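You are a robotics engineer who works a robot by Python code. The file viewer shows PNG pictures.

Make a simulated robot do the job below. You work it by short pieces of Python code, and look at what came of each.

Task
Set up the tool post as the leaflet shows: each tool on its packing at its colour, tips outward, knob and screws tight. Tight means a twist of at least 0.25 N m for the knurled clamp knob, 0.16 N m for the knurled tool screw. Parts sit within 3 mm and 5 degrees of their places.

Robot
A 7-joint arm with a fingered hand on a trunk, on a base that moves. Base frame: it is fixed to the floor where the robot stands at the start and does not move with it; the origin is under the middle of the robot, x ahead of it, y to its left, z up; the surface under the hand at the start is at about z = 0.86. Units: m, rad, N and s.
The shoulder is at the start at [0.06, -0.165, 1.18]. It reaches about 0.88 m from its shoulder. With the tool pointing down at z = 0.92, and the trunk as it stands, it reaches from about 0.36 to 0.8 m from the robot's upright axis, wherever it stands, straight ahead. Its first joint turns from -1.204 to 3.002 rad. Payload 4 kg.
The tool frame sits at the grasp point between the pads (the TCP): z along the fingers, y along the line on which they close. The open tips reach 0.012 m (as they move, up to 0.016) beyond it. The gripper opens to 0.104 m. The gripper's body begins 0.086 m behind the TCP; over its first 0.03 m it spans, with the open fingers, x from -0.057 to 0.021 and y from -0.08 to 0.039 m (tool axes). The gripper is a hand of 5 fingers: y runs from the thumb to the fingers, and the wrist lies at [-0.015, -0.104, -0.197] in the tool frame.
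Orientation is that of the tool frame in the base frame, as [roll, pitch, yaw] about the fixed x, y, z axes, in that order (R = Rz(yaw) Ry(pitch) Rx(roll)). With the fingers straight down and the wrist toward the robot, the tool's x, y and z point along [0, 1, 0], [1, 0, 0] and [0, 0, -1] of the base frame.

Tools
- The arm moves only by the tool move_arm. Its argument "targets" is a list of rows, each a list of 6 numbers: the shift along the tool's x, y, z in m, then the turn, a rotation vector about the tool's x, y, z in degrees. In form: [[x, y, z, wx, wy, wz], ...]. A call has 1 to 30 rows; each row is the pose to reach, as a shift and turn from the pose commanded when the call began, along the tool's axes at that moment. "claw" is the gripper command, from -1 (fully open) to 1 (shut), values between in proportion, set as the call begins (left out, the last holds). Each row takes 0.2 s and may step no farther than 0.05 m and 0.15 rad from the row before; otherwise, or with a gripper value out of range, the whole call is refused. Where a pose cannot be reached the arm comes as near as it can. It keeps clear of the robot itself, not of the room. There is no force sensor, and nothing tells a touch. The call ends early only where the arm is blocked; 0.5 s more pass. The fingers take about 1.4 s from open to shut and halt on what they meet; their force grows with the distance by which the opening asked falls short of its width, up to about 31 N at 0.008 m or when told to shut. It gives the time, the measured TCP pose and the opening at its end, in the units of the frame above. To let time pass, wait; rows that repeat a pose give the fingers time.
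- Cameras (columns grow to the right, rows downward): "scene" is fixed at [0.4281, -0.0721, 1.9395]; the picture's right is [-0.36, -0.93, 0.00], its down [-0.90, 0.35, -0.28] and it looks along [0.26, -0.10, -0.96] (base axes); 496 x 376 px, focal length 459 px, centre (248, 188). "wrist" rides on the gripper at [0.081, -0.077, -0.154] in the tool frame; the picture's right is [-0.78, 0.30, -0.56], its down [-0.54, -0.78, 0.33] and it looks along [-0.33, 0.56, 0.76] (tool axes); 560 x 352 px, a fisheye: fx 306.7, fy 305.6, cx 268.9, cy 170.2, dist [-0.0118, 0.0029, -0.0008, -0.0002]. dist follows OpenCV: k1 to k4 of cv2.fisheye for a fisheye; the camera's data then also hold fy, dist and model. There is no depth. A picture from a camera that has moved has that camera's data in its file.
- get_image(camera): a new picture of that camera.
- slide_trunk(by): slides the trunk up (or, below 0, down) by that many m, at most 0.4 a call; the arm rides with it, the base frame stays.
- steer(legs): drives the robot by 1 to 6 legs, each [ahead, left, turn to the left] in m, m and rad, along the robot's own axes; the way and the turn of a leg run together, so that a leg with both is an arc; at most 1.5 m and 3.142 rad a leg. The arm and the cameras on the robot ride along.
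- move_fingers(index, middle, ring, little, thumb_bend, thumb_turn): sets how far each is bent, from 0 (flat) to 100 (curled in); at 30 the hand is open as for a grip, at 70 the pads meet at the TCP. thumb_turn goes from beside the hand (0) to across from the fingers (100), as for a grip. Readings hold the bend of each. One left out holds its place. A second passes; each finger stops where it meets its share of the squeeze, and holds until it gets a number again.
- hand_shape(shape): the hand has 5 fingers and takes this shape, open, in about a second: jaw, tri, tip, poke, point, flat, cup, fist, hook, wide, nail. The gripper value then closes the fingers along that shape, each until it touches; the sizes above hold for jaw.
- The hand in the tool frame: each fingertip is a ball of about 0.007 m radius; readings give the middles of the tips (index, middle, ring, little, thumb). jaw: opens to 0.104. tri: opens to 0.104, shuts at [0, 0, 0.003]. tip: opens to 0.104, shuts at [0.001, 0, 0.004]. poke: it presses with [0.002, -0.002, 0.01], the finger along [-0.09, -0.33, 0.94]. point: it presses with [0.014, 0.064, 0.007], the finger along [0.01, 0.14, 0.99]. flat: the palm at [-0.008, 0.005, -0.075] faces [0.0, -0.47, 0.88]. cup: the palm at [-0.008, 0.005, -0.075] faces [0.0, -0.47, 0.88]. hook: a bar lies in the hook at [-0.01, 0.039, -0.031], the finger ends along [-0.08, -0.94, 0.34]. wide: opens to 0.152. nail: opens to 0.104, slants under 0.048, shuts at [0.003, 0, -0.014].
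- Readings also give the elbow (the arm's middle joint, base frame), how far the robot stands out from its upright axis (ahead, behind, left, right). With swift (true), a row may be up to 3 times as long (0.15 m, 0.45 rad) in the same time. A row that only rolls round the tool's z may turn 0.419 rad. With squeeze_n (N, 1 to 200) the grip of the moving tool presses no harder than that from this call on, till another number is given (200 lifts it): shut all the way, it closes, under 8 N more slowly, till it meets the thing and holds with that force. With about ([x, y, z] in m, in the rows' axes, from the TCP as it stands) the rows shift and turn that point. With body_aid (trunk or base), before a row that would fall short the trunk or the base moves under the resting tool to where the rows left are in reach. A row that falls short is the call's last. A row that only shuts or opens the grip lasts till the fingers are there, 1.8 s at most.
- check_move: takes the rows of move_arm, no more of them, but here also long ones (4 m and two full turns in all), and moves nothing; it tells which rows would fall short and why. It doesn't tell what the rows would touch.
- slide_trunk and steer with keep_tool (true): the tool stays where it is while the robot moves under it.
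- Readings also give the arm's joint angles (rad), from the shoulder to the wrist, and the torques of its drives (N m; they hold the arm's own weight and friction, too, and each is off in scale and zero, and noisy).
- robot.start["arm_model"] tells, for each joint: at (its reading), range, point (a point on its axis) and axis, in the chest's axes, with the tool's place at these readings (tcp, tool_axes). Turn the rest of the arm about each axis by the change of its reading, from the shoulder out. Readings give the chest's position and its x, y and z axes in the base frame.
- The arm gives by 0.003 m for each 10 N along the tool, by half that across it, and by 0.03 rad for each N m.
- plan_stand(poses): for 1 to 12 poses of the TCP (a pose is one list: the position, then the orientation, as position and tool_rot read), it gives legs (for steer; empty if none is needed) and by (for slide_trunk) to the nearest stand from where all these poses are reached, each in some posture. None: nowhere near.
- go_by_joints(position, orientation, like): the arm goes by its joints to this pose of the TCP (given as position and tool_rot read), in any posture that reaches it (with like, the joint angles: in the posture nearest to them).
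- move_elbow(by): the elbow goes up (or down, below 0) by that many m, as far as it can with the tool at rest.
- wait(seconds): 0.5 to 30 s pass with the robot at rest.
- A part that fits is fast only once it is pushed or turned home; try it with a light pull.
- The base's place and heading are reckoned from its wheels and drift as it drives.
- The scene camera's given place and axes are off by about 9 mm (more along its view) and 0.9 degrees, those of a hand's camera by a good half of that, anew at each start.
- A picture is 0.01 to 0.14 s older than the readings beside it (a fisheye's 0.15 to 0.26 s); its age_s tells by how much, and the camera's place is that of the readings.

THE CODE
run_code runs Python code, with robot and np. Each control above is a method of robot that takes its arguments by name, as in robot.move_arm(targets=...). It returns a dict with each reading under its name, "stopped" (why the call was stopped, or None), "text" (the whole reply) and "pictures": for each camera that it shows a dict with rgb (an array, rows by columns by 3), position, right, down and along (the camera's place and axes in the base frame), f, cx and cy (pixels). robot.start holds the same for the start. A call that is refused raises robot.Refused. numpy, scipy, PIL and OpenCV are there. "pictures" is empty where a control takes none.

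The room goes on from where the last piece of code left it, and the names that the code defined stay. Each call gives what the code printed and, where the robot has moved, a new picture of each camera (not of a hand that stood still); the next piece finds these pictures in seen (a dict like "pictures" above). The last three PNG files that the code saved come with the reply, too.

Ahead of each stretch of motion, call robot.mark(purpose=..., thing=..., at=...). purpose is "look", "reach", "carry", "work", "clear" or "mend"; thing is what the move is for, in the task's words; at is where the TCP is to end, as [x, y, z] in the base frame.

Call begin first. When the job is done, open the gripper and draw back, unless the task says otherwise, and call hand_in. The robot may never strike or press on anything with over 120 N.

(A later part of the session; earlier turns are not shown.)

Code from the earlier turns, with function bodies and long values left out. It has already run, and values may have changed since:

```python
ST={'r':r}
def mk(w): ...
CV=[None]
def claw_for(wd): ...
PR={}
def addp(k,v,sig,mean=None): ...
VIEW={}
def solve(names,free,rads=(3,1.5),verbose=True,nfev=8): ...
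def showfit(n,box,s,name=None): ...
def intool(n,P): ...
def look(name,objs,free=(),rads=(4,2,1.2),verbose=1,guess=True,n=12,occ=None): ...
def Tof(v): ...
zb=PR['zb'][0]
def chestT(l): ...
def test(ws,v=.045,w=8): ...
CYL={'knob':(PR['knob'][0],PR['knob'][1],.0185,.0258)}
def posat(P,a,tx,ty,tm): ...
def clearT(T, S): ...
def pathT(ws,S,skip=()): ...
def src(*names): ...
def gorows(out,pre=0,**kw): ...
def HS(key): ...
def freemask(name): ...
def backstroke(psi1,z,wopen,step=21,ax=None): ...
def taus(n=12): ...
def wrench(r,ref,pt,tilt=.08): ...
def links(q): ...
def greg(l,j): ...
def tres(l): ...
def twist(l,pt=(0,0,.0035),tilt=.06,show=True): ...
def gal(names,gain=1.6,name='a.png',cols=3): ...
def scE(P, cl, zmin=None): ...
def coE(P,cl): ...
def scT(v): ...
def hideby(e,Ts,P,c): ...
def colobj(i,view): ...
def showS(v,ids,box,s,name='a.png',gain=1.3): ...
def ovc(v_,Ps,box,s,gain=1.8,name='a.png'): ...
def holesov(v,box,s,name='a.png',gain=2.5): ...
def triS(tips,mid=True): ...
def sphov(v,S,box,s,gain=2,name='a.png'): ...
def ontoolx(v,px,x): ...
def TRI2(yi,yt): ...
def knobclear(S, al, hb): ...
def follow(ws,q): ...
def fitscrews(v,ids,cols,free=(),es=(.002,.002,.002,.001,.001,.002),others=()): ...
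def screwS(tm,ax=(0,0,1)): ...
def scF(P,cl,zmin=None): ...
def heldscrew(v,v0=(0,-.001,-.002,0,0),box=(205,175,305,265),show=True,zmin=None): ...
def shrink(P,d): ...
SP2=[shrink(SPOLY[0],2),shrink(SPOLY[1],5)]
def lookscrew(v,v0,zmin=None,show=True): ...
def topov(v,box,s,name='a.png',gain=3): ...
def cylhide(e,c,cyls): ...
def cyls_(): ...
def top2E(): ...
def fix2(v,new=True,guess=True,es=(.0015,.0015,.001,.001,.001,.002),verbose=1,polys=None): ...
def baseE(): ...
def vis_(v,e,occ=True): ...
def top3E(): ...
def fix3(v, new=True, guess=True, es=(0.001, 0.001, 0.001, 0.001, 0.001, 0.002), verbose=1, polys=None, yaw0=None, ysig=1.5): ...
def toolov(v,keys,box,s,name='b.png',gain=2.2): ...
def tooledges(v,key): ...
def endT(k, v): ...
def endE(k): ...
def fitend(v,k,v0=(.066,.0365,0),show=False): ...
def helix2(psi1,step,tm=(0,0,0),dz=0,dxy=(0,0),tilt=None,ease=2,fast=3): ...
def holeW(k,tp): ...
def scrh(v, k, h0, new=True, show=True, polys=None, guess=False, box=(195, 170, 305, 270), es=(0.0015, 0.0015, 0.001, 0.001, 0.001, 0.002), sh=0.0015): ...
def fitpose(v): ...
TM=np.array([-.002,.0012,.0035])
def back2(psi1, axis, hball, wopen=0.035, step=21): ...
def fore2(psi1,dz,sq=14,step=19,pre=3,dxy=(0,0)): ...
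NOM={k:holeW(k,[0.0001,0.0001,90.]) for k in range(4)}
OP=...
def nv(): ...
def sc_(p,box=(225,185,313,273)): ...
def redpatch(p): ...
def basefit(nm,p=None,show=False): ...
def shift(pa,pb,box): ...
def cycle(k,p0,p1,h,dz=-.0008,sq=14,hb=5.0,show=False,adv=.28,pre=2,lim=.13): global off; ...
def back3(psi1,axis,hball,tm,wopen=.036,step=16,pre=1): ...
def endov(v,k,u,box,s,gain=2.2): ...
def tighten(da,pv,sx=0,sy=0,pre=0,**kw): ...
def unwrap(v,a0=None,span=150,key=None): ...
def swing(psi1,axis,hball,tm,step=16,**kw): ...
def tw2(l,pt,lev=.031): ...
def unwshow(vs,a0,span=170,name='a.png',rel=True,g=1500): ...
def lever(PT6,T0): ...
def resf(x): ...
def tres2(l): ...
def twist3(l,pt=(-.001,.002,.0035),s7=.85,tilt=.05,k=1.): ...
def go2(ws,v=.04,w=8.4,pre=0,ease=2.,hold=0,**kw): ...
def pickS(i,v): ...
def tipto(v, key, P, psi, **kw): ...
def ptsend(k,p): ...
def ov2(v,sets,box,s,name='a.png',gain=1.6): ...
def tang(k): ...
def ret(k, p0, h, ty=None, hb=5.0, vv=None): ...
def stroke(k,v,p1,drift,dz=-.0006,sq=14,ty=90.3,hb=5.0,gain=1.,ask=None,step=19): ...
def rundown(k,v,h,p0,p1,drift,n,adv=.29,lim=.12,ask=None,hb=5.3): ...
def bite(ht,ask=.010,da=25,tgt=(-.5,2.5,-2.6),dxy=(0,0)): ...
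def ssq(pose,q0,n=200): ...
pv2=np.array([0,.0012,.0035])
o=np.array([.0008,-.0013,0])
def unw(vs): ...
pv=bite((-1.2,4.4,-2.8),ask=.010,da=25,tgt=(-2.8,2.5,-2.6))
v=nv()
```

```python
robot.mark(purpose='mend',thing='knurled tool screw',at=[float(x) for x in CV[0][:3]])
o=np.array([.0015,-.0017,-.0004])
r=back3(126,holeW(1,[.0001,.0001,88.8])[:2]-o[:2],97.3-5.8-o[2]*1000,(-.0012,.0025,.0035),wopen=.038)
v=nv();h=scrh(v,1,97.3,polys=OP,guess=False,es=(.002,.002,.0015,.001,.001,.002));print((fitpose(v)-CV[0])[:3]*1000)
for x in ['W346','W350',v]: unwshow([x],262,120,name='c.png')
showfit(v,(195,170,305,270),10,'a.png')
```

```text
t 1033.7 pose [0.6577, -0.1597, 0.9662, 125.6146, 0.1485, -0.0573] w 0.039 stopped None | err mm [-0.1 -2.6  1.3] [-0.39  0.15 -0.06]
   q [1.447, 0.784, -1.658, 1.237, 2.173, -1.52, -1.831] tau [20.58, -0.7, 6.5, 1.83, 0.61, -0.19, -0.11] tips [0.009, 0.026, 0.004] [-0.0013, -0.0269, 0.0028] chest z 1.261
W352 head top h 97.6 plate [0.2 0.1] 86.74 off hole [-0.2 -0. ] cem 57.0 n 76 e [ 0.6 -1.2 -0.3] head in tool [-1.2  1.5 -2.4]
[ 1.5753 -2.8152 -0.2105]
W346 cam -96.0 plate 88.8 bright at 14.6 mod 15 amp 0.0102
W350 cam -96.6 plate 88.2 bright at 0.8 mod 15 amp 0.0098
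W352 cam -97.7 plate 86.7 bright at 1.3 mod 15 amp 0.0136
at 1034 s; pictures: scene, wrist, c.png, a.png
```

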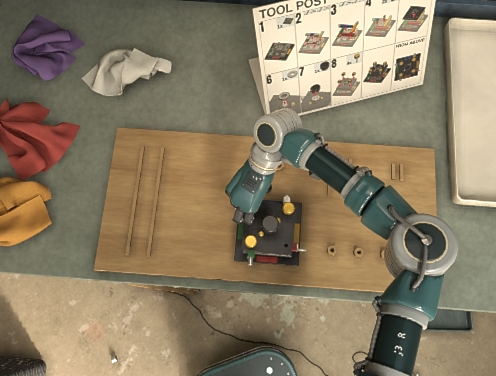

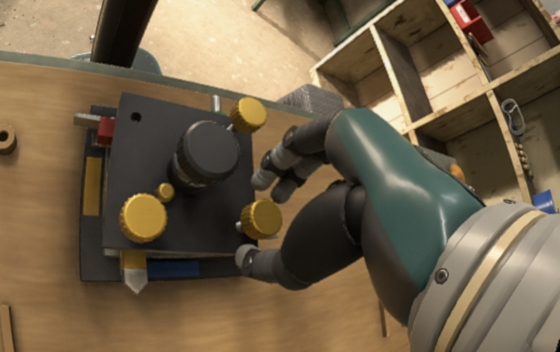

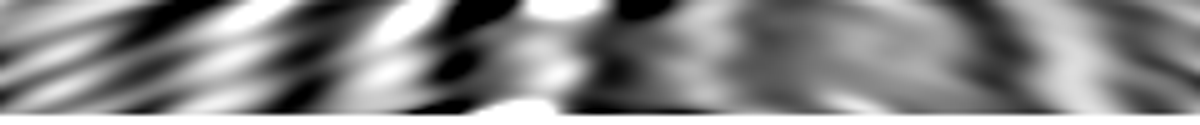

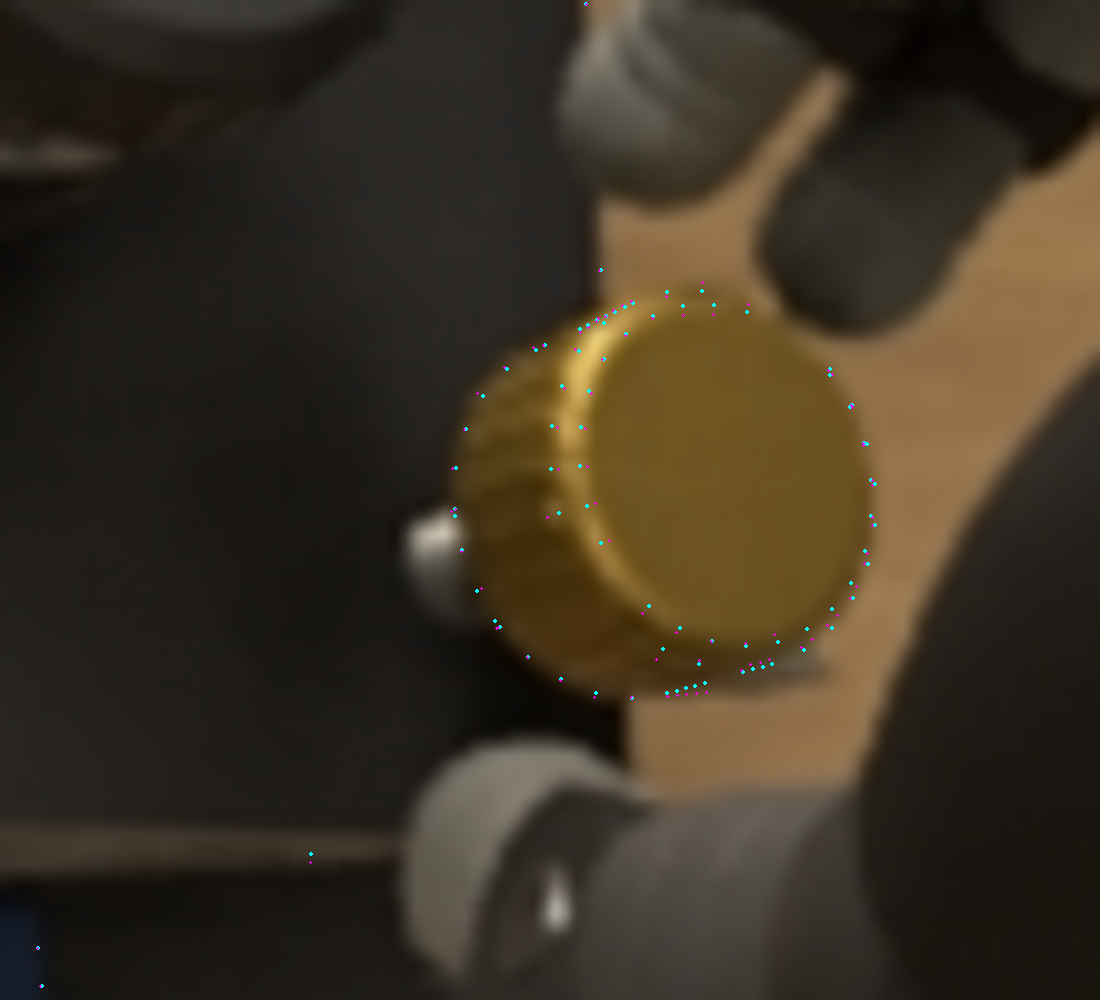

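```python
pv=bite((-1.2,2.5,-2.4),ask=.010,da=12,tgt=(-1.0,2.5,-2.6))
v=nv();h=scrh(v,1,97.3,polys=SP2,guess=True);print(twist3(ST['r'],pt=pv))
```

```text
t 1036.2 pose [0.6559, -0.158, 0.9657, 113.9829, -0.2058, 0.4011] w 0.0146 stopped None | err mm [-1.5 -1.   1. ] [-0.02 -0.21  0.4 ]
   q [1.429, 0.848, -1.637, 1.307, 2.18, -1.403, -1.658] tau [21.2, -0.61, 7.81, 2.05, 0.79, 1.06, -0.12] tips [0.009, 0.0128, 0.0035] [-0.0033, -0.0172, 0.0027] chest z 1.2608
T 0.168 +- 0.043 F [-3.8  0.8 -0.2] tips [[9.0, 12.8, 3.5], [-8.6, 16.6, 4.6], [-3.3, -17.2, 2.7]]
W353 head top h 97.0 plate [0.3 0.2] 86.98 off hole [0. 0.] cem 43.2 n 53 e [ 1.7 -1.1 -1.6] head in tool [-2.4  1.7 -1.9]
(array([-3.7713,  0.8295, -0.1621,  0.0058, -0.0126,  0.1684]), array([-0.5785,  1.4934,  0.7418,  1.4703, -0.3535,  0.3943,  0.0121]), np.float64(0.04331022261599591))
at 1036 s; pictures: scene, wrist, a.png
```

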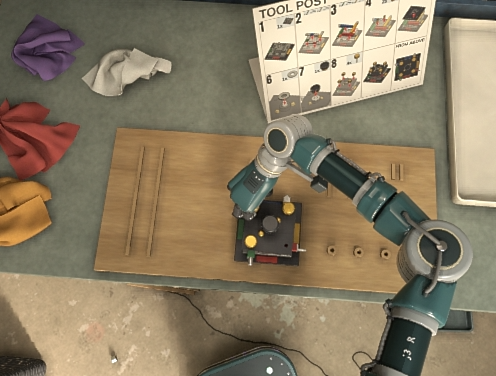

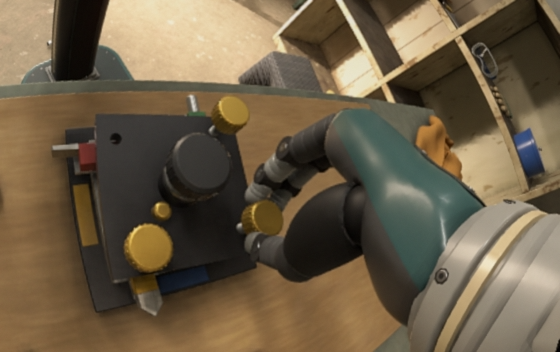

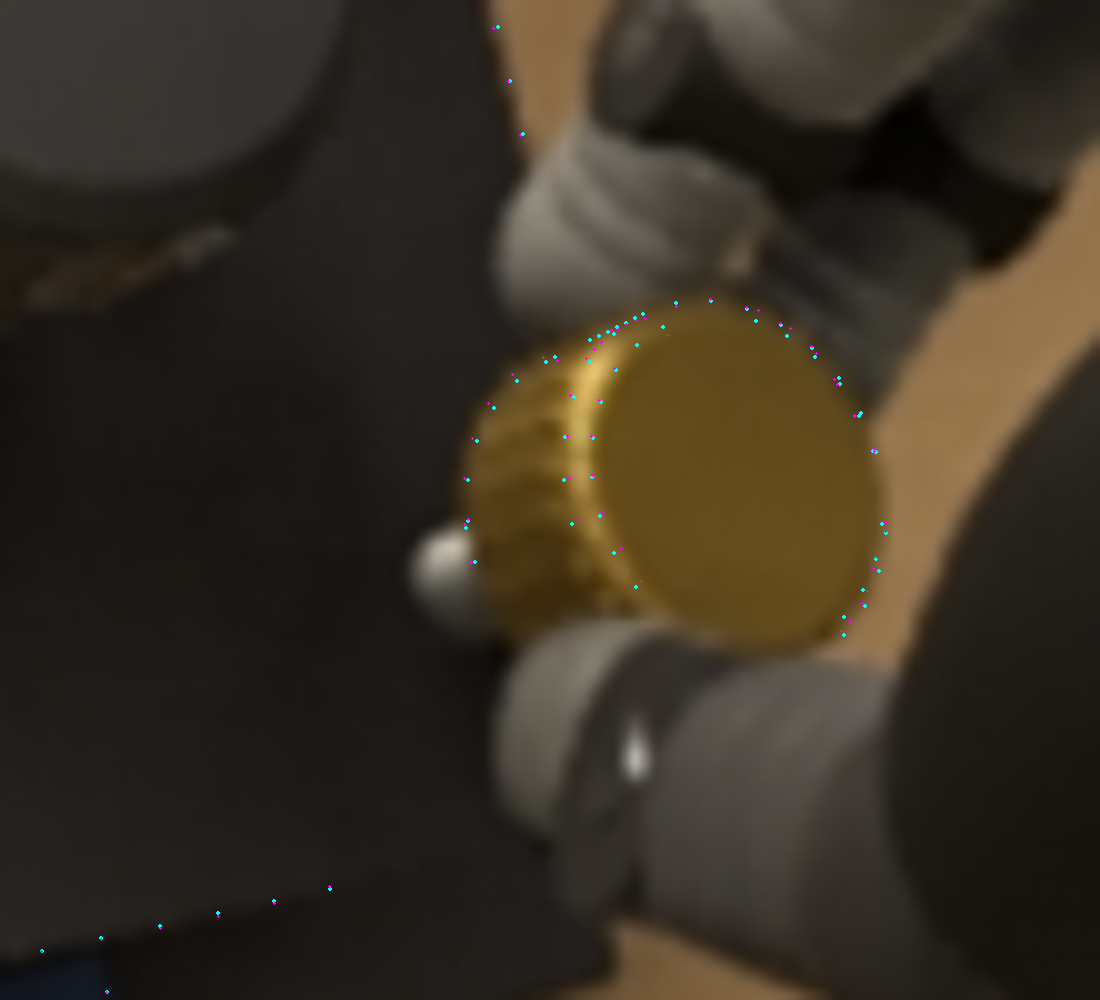

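```python
pv2=np.array([-.0024,.0018,.0035])
w=tighten(12,pv2,sx=0,sy=.5);print(twist3(ST['r'],pt=pv2))
v=nv();h=scrh(v,1,97.2,polys=SP2,guess=True)
for x in ['W353',v]: unwshow([x],245,120,name='c.png')
showfit(v,(195,170,305,270),10,'a.png')
```

```text
t 1037.3 pose [0.6544, -0.158, 0.9646, 101.9511, -0.1485, 0.2865] w 0.0149 stopped None | err mm [-2.4 -1.8 -0.1] [-0.05 -0.15  0.29]
   q [1.424, 0.913, -1.646, 1.393, 2.171, -1.255, -1.478] tau [21.08, -1.49, 8.02, 1.79, 0.96, 1.24, -0.06] tips [0.0097, 0.0122, 0.0032] [-0.0033, -0.0172, 0.0027] chest z 1.2646
t 1037.3 F tool [-4.2  2.4  0.3] tilt M [-0.01 -0.01] twist cw 0.235 +- 0.051 res [ 0.8  0.4 -0.7 -0.1  0.3  0.2 -0.1] tips [[9.7, 12.2, 3.2], [-8.6, 16.6, 4.6], [-3.3, -17.2, 2.7]]
(array([-3.6152,  2.3359, -0.7413, -0.0017,  0.0061,  0.2159]), array([ 0.3479, -0.6344, -0.3576, -0.6165,  0.1795, -0.1701, -0.0036]), np.float64(0.043712350725541825))
W354 head top h 97.2 plate [-0.   0.3] 86.81 off hole [ 0.1 -0.2] cem 41.7 n 49 e [ 1.3 -0.8 -0.4] head in tool [-2.6  0.9 -2. ]
W353 cam -109.2 plate 87.0 bright at 14.8 mod 15 amp 0.0112
W354 cam -121.6 plate 86.8 bright at 14.5 mod 15 amp 0.0119
at 1037 s; pictures: scene, wrist, c.png, a.png
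```

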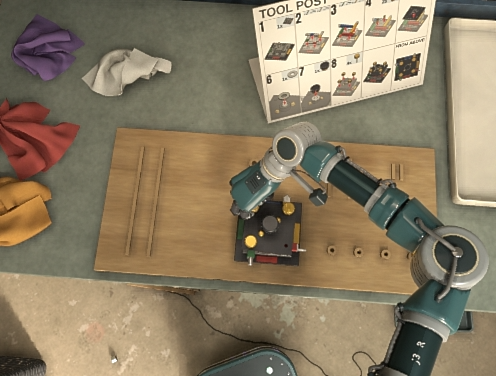

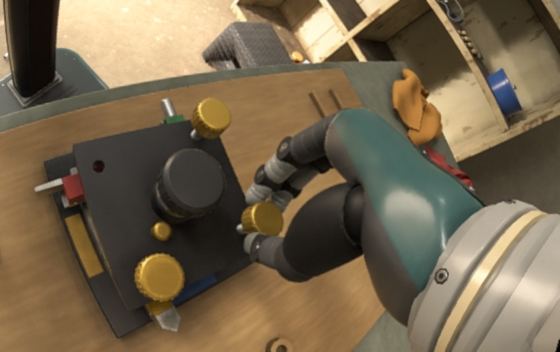

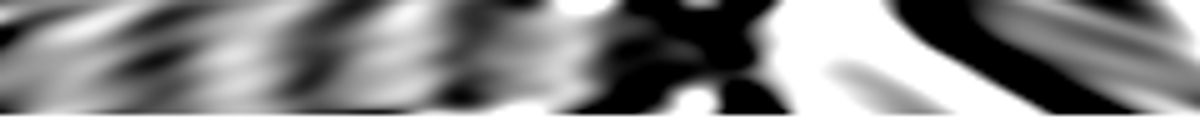

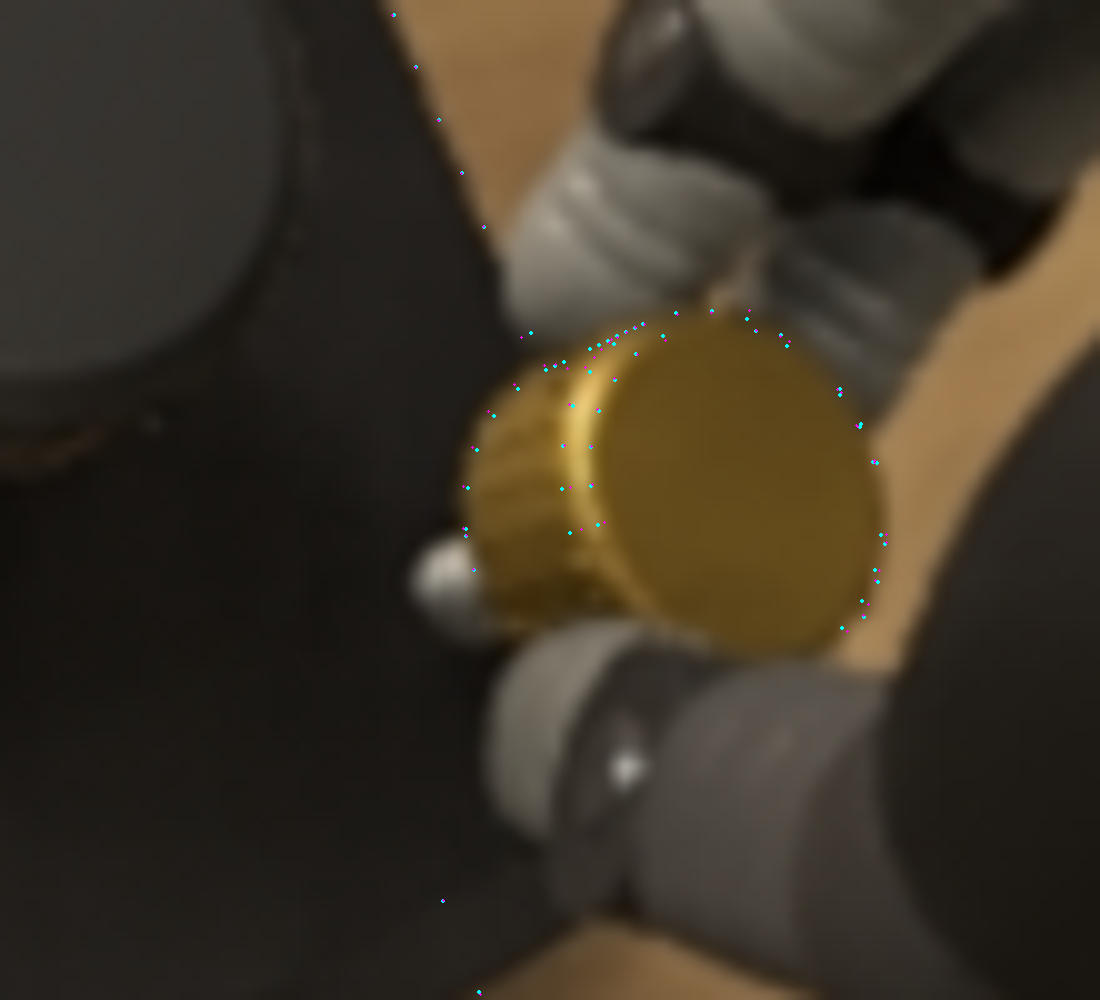

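```python
pv2=np.array([-.0026,.001,.0035])
w=tighten(10,pv2,sx=-.3,sy=0);print(twist3(ST['r'],pt=pv2))
v=nv();h=scrh(v,1,97.2,polys=SP2,guess=True)
for x in ['W354',v]: unwshow([x],235,120,name='c.png')
showfit(v,(195,170,305,270),10,'a.png')
```

```text
t 1038.4 pose [0.6545, -0.1572, 0.9646, 92.0392, 0.2058, -0.0573] w 0.015 stopped None | err mm [-2.3 -1.5 -0.1] [ 0.04  0.21 -0.06]
   q [1.421, 0.969, -1.644, 1.478, 2.133, -1.129, -1.309] tau [19.7, -1.86, 8.54, 1.81, 0.98, 1.48, -0.04] tips [0.0097, 0.0122, 0.0032] [-0.0018, -0.0166, 0.0029] chest z 1.2645
t 1038.4 F tool [-4.   3.6  0.1] tilt M [-0.01  0.  ] twist cw 0.235 +- 0.051 res [-0.2  0.1 -0.2 -0.6  0.3  0.  -0.1] tips [[9.7, 12.2, 3.2], [-7.6, 15.0, 3.9], [-1.8, -16.6, 2.9]]
(array([-3.4096,  3.5041, -0.7847, -0.0066,  0.0149,  0.2186]), array([-1.0493, -1.2022,  0.7855, -1.5533,  0.3853, -0.5632, -0.0309]), np.float64(0.044290094533239684))
W355 head top h 97.6 plate [-0.1  0.6] 86.61 off hole [ 0.2 -0.3] cem 41.8 n 49 e [ 2.8 -0.7  0.9] head in tool [-2.5  0.7 -2.3]
W354 cam -121.6 plate 86.8 bright at 14.5 mod 15 amp 0.0119
W355 cam -132.0 plate 86.6 bright at 10.2 mod 15 amp 0.0127
at 1038 s; pictures: scene, wrist, c.png, a.png
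```

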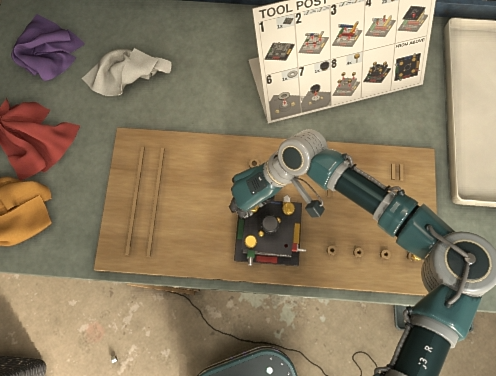

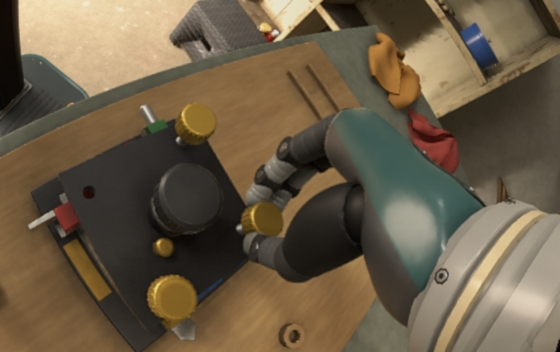

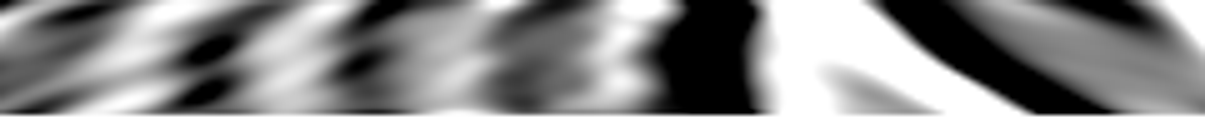

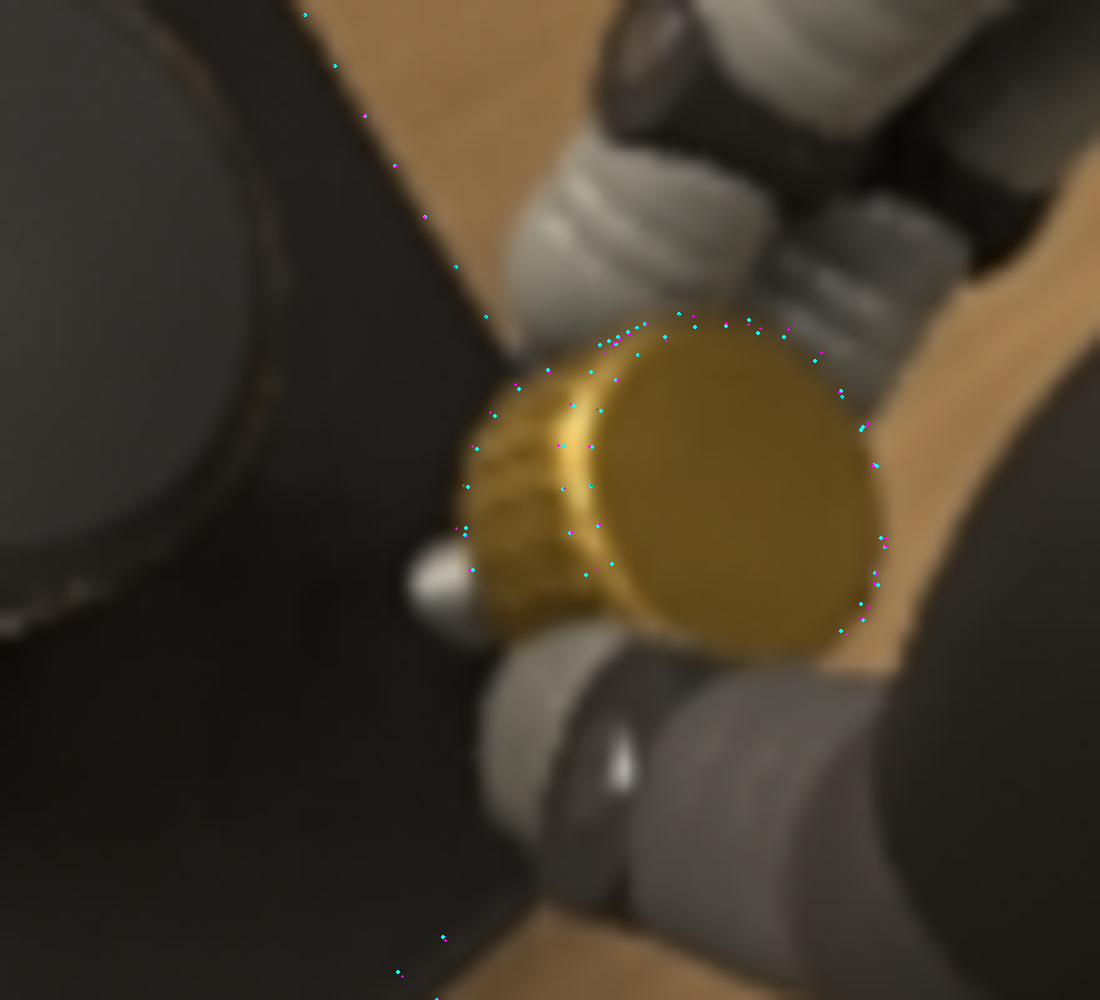

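```python
w=tighten(10,pv2,sx=-.3,sy=-.3);print(twist3(ST['r'],pt=pv2))
v=nv();h=scrh(v,1,97.2,polys=SP2,guess=True)
for x in ['W355',v]: unwshow([x],225,120,name='c.png')
showfit(v,(195,170,305,270),10,'a.png')
```

```text
t 1039.5 pose [0.6534, -0.1488, 0.967, 82.1734, -0.3777, 0.1146] w 0.0091 stopped None | err mm [-3.6  6.8  2.3] [ 0.17 -0.38  0.11]
   q [1.417, 1.016, -1.651, 1.562, 2.084, -1.002, -1.124] tau [19.47, 4.16, 7.54, -3.8, -1.09, 1.02, -0.36] tips [0.0083, 0.0102, 0.003] [0.0125, 0.0024, -0.0025] chest z 1.2641
t 1039.5 F tool [-6.3 -7.7 -0.2] tilt M [-0.03  0.02] twist cw 0.072 +- 0.053 res [-0.2 -0.2 -0.6 -3.4  1.7 -0.2 -0.4] tips [[8.3, 10.2, 3.0], [-8.9, 7.9, 3.0], [12.5, 2.4, -2.5]]
(array([-6.5965, -9.5543, -0.0535, -0.0004, -0.0028,  0.073 ]), array([-0.6984,  0.3122,  0.5465,  0.2912, -0.1947,  0.0319,  0.0096]), np.float64(0.04670269382015298))
W356 head top h 96.4 plate [-0.2  0.1] 85.78 off hole [ 0.  -0.1] cem 11.0 n 20 e [ 2.  -1.1 -0.2] head in tool [-5.2 -7.2 -0.5]
W355 cam -132.0 plate 86.6 bright at 10.2 mod 15 amp 0.0127
W356 cam -145.1 plate 85.8 bright at 9.4 mod 15 amp 0.0157
at 1039 s; pictures: scene, wrist, c.png, a.png
```

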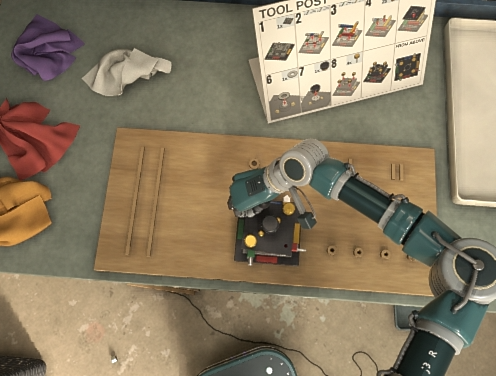

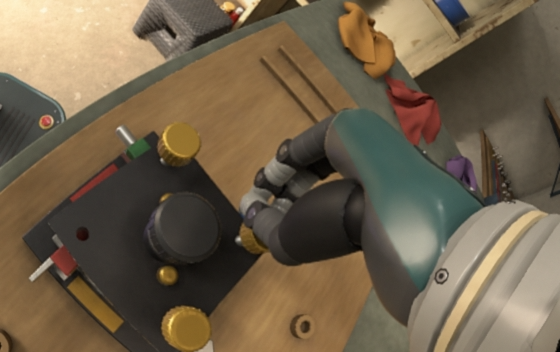

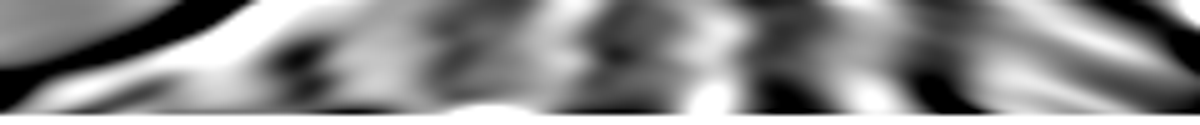

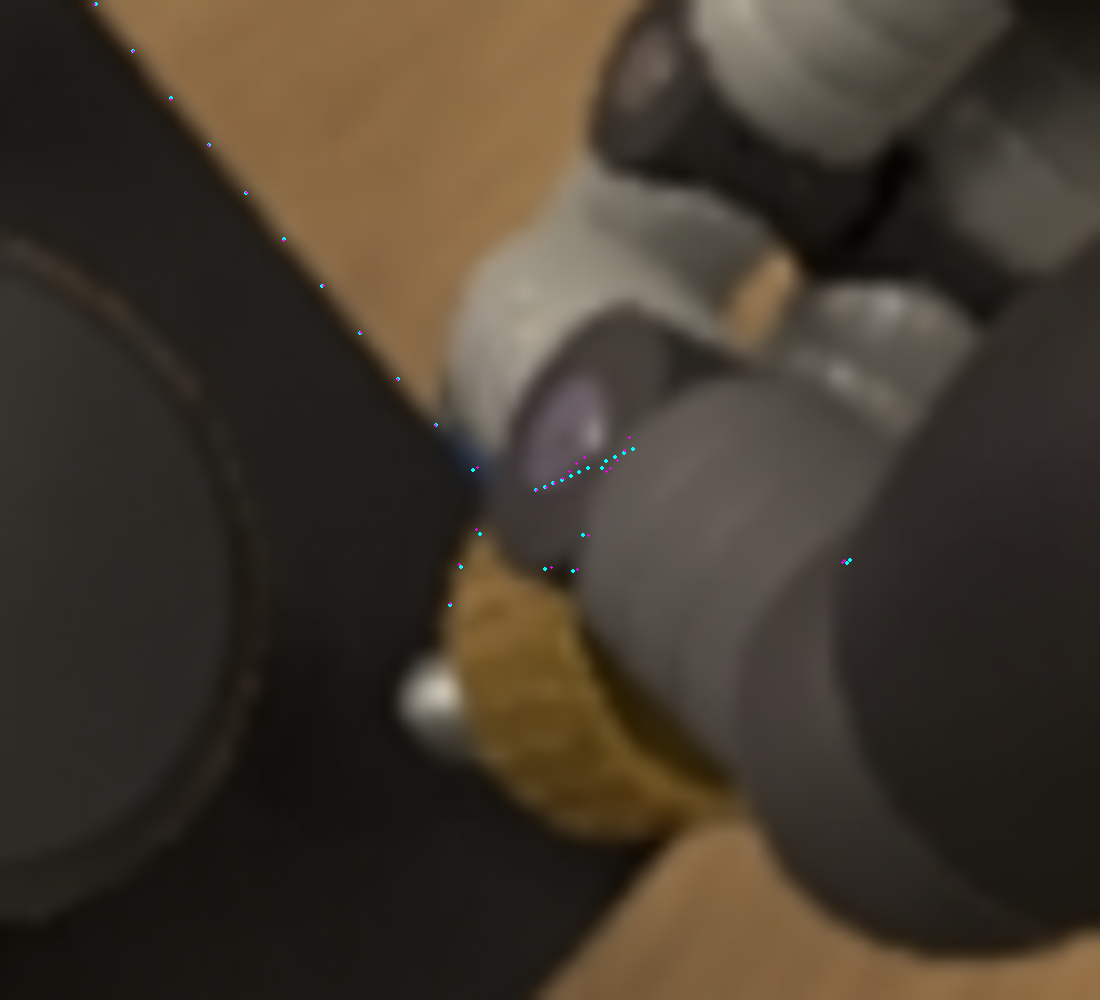

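```python
robot.mark(purpose='clear',thing='knurled tool screw',at=[float(x) for x in CV[0][:3]+[0,0,.03]])
r=gorows(np.array([CV[0]]),claw=claw_for(.044),squeeze_n=200)
v=nv();h=scrh(v,1,97.2,polys=OP,guess=False,es=(.002,.002,.0015,.001,.001,.002))
for x in ['W355','W356',v]: unwshow([x],220,120,name='c.png')
showfit(v,(195,170,305,270),10,'a.png')
for k in 'gr': fitend(v,k,v0=(.067,.037,0))
```

```text
t 1041.1 pose [0.6564, -0.1569, 0.9663, 81.8301, -0.0913, -0.0573] w 0.046 stopped None | err mm [-0.6 -1.3  1.6] [-0.17 -0.09 -0.06]
   q [1.419, 1.019, -1.651, 1.557, 2.079, -1.004, -1.127] tau [17.49, -0.1, 7.33, 1.95, 0.52, 0.37, -0.13] tips [0.0077, 0.0282, 0.0031] [-0.0006, -0.031, 0.0031] chest z 1.264
W357 head top h 98.1 plate [0.  0.3] 86.71 off hole [-0.4 -0.2] cem 57.1 n 80 e [2.4 0.2 0.6] head in tool [-1.2 -0.7 -2.8]
W355 cam -132.0 plate 86.6 bright at 10.2 mod 15 amp 0.0127
W356 cam -145.1 plate 85.8 bright at 9.4 mod 15 amp 0.0157
W357 cam -142.4 plate 86.7 bright at 10.1 mod 15 amp 0.0165
W357 g end [68. 37.] -0.1 n 19
W357 r end [65.7 36.9] 0.2 n 21
at 1041 s; pictures: scene, wrist, c.png, a.png
```

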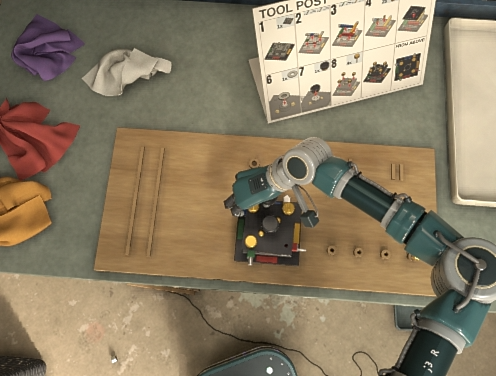

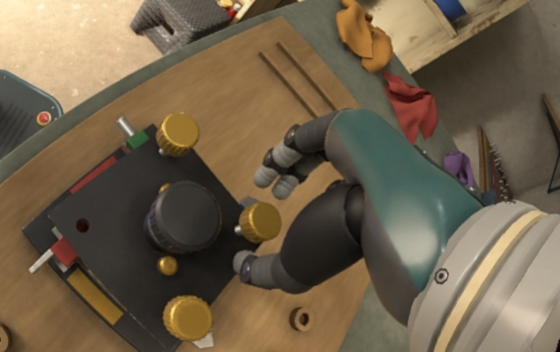

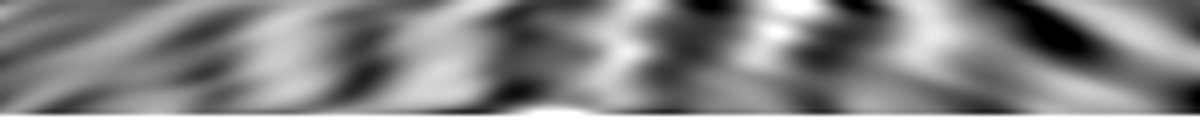

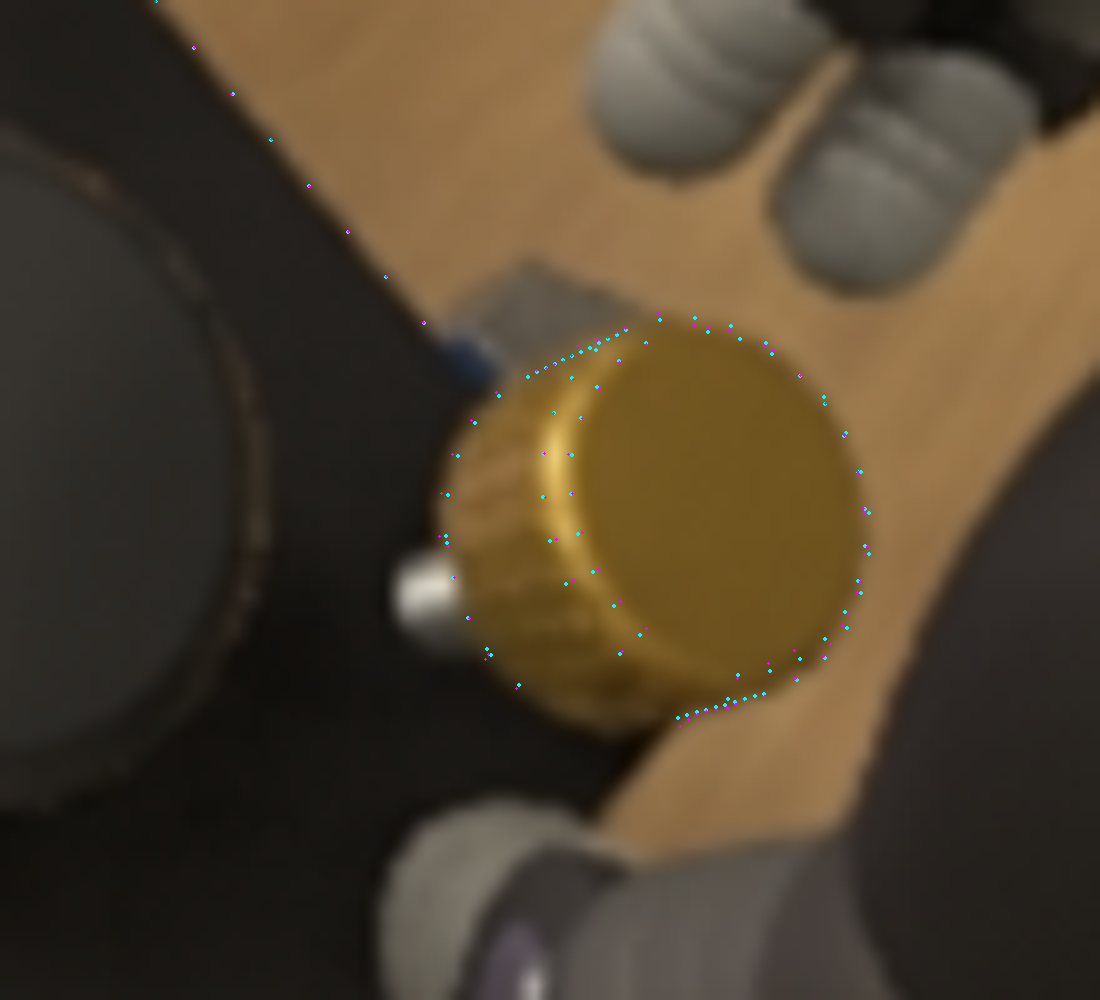

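```python
for k in (0,1,2):
    H=holeW(k,PR['tp'+v]);CYL['i%d'%k]=(H[0],H[1],.0128,.098)
c=CV[0].copy();P2=np.r_[PR['sc4'][:2],0];A4=152
hov=posat(P2+[0,0,.9185-.0035+.032],A4,0,0,TM)
ws=[(c[:3]+[0,0,.030],c[3]+14),((.635,-.205,1.01),116),((.56,-.32,.995),140),(np.array(hov[0])+[.018,.022,.012],A4-1),hov]
pathT(ws,TRI2(31,31))
q=np.array(ST['r']['joint angles']);Ci=np.linalg.inv(chestT(ST['r']))
Q=follow(ws,q);print(Q[::3].round(2),Q[-1].round(2));test(ws,.04,8.4)
for a in (180,175,170,120,75,70,65):
    P=mk(posat(np.r_[NOM[3][:2],zb+.0925],a,0,0,TM));print(a,[(round(d*1000,1),n) for d,n,i in clearT(Tof(P),TRI2(25,26))[:3]],*ssq(posat(np.r_[NOM[3][:2],zb+.0925],a,0,0,TM),[1.4,1.0,-1.65,1.4,2.1,-1.5,-2.]))
```

```text
{'i1': (8.2, 0.02, 42), 'knob': (17.0, 0.16, 0), 'top': (23.1, 0.0, 42), 's4': (23.5, 0.99, 21), 'i0': (24.0, 0.0, 48), 'boss': (26.3, 0.0, 42)}
[[ 1.36  1.01 -1.57  1.53  2.06 -1.06 -1.15  0.  ]
 [ 1.33  0.96 -1.41  1.44  2.07 -1.34 -1.37  0.  ]
 [ 1.4   0.98 -1.47  1.36  2.13 -1.57 -1.68  0.  ]
 [ 1.49  1.06 -1.64  1.37  2.17 -1.66 -1.94  0.  ]
 [ 1.59  1.13 -1.82  1.38  2.15 -1.73 -2.19  0.  ]
 [ 1.64  1.23 -1.9   1.41  2.09 -1.77 -2.36  0.  ]
 [ 1.63  1.34 -1.92  1.43  2.01 -1.8  -2.5   0.  ]
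 [ 1.57  1.43 -1.88  1.42  1.91 -1.84 -2.67  0.  ]
 [ 1.46  1.48 -1.81  1.4   1.86 -1.83 -2.77  0.  ]] [ 1.46  1.48 -1.81  1.4   1.86 -1.83 -2.77  0.  ]
15 every row is in reach
fingertips at the last pose, as now bent (base frame): [[0.401, -0.462, 0.948], [0.409, -0.447, 0.948], [0.448, -0.45, 1.007], [0.454, -0.441, 1.014], [0.458, -0.483, 0.949]]
180 [(np.float64(1.2), 'knob'), (np.float64(16.2), 'boss'), (np.float64(18.3), 'post')] [ 1.65  0.86 -1.99  1.6   2.02 -1.72 -2.48] 0.0
175 [(np.float64(3.8), 'knob'), (np.float64(17.6), 'boss'), (np.float64(20.5), 'post')] [ 1.64  0.88 -1.97  1.59  2.04 -1.71 -2.42] 0.0
170 [(np.float64(6.6), 'knob'), (np.float64(19.3), 'boss'), (np.float64(22.4), 'i0')] [ 1.62  0.9  -1.94  1.58  2.06 -1.69 -2.36] 0.0
120 [(np.float64(23.2), 'top'), (np.float64(31.2), 'knob'), (np.float64(34.3), 'i0')] [ 1.28  1.15 -1.49  1.66  2.09 -1.45 -1.69] 0.0
75 [(np.float64(9.8), 'knob'), (np.float64(20.1), 'boss'), (np.float64(23.2), 'top')] [ 0.34  1.17 -0.39  1.91  1.71 -1.25 -0.92] 0.0
70 [(np.float64(6.8), 'knob'), (np.float64(18.7), 'boss'), (np.float64(21.1), 'post')] [ 0.28  1.17 -0.33  1.95  1.66 -1.21 -0.82] 0.0
65 [(np.float64(3.8), 'knob'), (np.float64(17.4), 'boss'), (np.float64(18.8), 'post')] [ 0.23  1.19 -0.31  1.98  1.62 -1.16 -0.73] 0.0
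at 1041 s; pictures: scene, wrist
```

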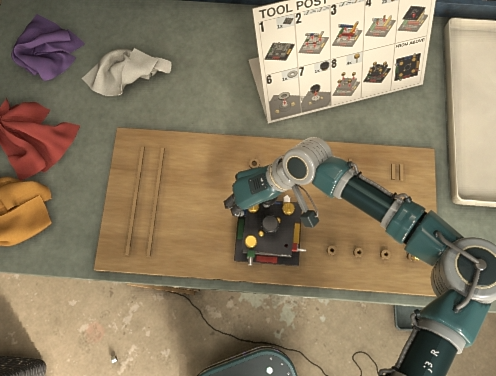

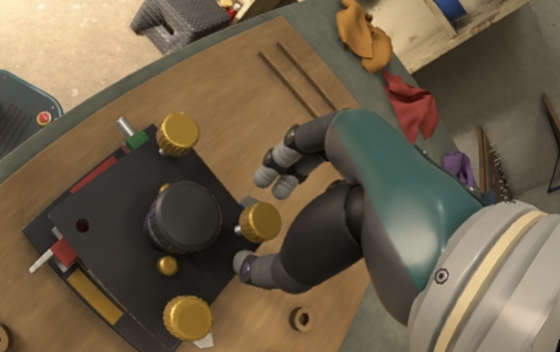

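```python
robot.mark(purpose='reach',thing='knurled tool screw',at=[float(x) for x in hov[0]])
r=go2(ws,v=[.025,.04,.04,.04,.025])
v=nv();look(v,[],guess=False);VIEW[v]['p']['polys']=OP
fitscrews(v,[4],[4]);showfit(v,(160,150,340,300),6,'a.png')
print(PR['e_'+v],intool(v,PR['sc4'][:3])*1000)
```

```text
t 1045.2 pose [0.4312, -0.4695, 0.9528, 151.6269, -0.034, 0.0573] w 0.046 stopped None | err mm [-1.5 -0.5  2.3] [-0.37 -0.03  0.06]
   q [1.372, 1.485, -1.684, 1.426, 1.85, -1.854, -2.73] tau [9.85, 1.19, 6.19, 1.25, 0.25, -0.93, -0.1] tips [0.0077, 0.0282, 0.0031] [0.0004, -0.0298, 0.003] chest z 1.2614
(np.float64(45.4), array([-0.0017, -0.0004,  0.0008, -0.    ,  0.0001, -0.0001]))
e_W358 [-0.0016 -0.0021  0.0034  0.0013  0.001  -0.    ] +- [0.0002 0.0004 0.0007 0.0019 0.0018 0.002 ]
{'W358': (92, 0.44)} cost 61.9 8.7
[-0.0016 -0.0021  0.0034  0.0013  0.001  -0.    ] [-4.9625  2.8145 34.0356]
at 1045 s; pictures: scene, wrist, a.png
```

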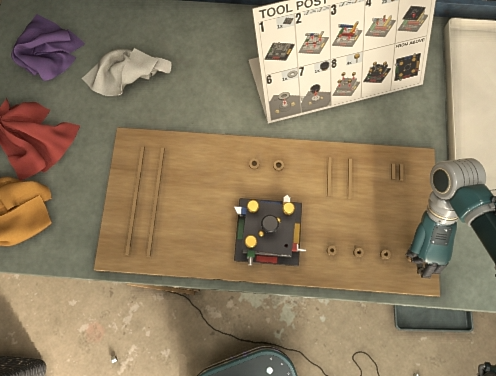

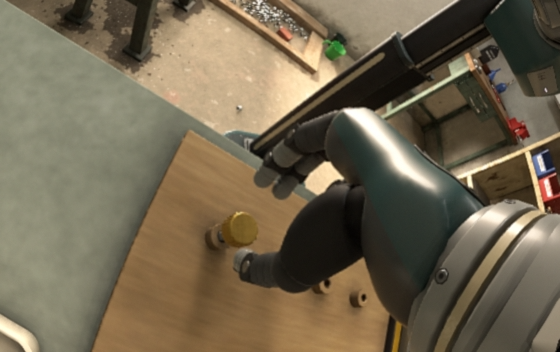

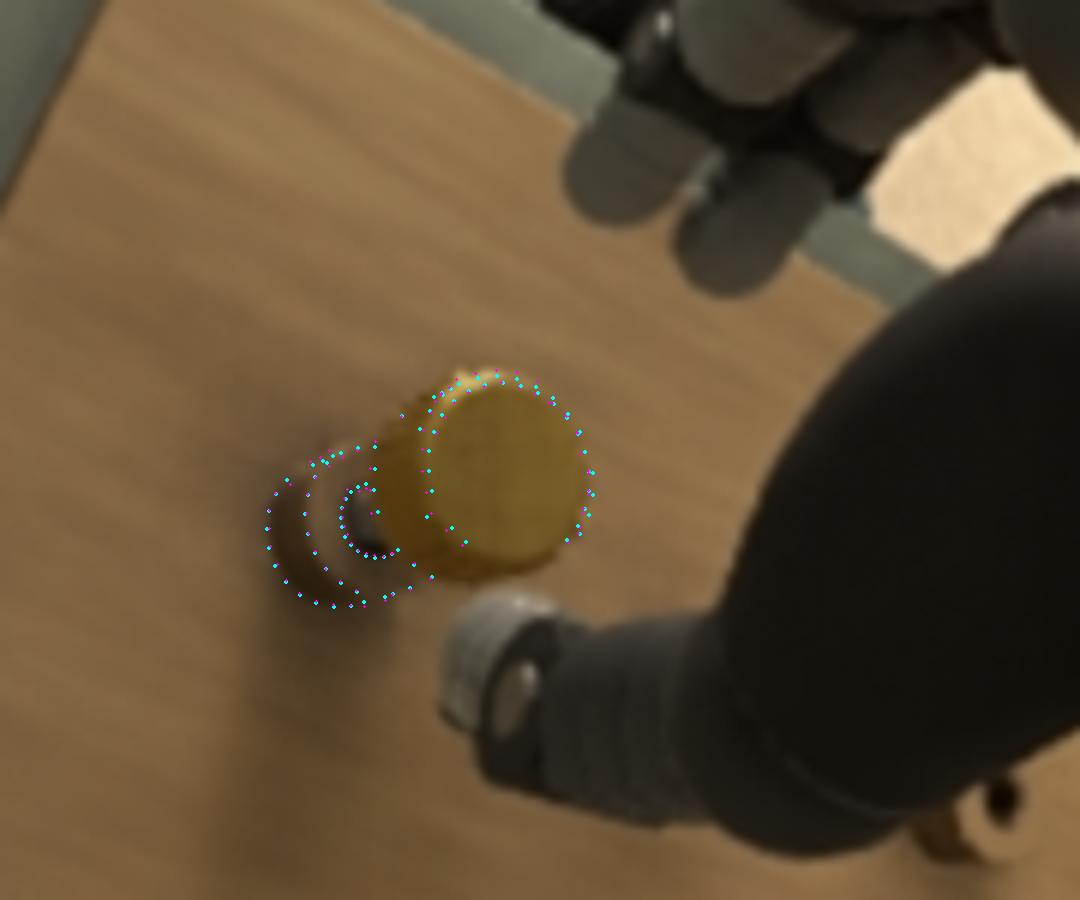

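```python
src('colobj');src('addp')
PR['e_'+v][:3]=[-.0007,-.001,0]
fitscrews(v,[4],[4,2,1],es=(.001,.001,.001,.001,.001,.002));showfit(v,(170,170,400,330),6,'a.png')
print(PR['e_'+v],intool(v,PR['sc4'][:3])*1000,(fitpose(v)-CV[0])[:3]*1000)
```

```text
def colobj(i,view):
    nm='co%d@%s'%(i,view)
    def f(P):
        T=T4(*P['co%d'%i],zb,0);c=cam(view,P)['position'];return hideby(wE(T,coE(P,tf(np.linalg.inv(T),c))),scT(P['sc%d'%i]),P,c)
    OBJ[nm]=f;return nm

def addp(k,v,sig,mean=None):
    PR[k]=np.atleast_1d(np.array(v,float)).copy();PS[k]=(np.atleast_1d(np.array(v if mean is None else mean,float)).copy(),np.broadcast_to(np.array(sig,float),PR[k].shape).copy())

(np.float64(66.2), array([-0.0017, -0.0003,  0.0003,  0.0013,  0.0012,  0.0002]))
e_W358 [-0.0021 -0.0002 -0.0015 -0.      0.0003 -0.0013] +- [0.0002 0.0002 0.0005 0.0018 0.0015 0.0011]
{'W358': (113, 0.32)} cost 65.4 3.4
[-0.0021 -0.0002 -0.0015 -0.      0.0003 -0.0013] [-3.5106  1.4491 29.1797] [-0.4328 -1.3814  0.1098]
at 1045 s; pictures: a.png
```

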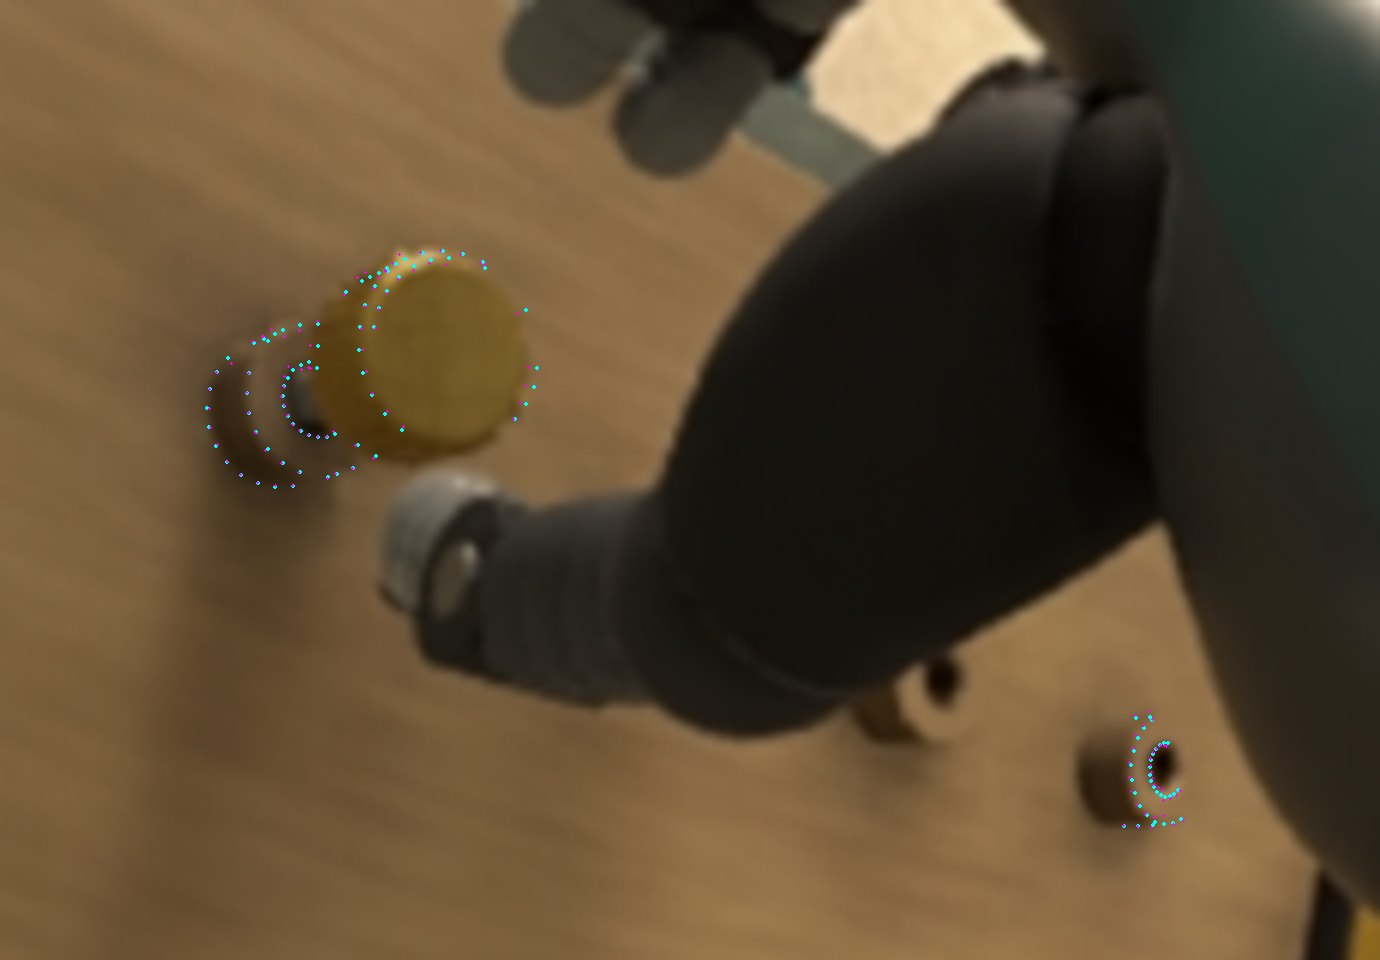

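```python
addp('sc4',np.r_[PR['sc4'][:2],.9203,1.,0],[.0007,.0007,.0002,1.2,1.2]);solve([v],['sc4'],(1.5,1.1));print(PR['sc4'],intool(v,PR['sc4'][:3])*1000)
r=pickS(4,v)
v=nv();look(v,[],guess=True);VIEW[v]['p']['polys']=OP
fitscrews(v,[4],[4,1],es=(.001,.001,.0007,.001,.001,.002));showfit(v,(170,170,400,330),6,'a.png')
print(PR['e_'+v],intool(v,PR['sc4'][:3])*1000,(fitpose(v)-CV[0])[:3]*1000)
```

```text
sc4 [ 0.433  -0.4669  0.9202 -0.4423  1.627 ] +- [0.0002 0.0002 0.0002 0.8212 0.8758]
e_W358 [-0.0021 -0.0002 -0.0012  0.0004  0.0011 -0.0018] +- [0.0002 0.0002 0.0005 0.002  0.0017 0.0011]
{'W358': (123, 0.31)} cost 62.3 7.6
[ 0.433  -0.4669  0.9202 -0.4423  1.627 ] [-3.5006  1.0173 30.6262]
cmd [ 0.4335 -0.4678  0.9181] fit-cmd [-0.4 -1.4  0.4]
t 1046.4 pose [0.4325, -0.4675, 0.92, 151.6269, -0.034, 0.0573] w 0.046 stopped None | err mm [-1.   0.3  1.9] [-0.37 -0.03  0.06]
   q [1.306, 1.45, -1.709, 1.388, 1.857, -1.768, -2.758] tau [9.54, 1.98, 5.78, 0.52, 0.27, -0.88, -0.16] tips [0.0077, 0.0282, 0.0031] [0.0004, -0.0298, 0.003] chest z 1.2614
(np.float64(69.8), array([-0.0003,  0.0009, -0.001 ,  0.0002,  0.0012, -0.0017]))
e_W359 [ 0.0001  0.0004 -0.0003 -0.0006  0.0023  0.0006] +- [0.0001 0.0003 0.0004 0.0017 0.0014 0.0014]
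{'W359': (114, 0.34)} cost 56.3 1.6
[ 0.0001  0.0004 -0.0003 -0.0006  0.0023  0.0006] [-1.0763  0.755  -1.51  ] [-0.383  -0.404   0.6302]
at 1046 s; pictures: scene, wrist, a.png
```

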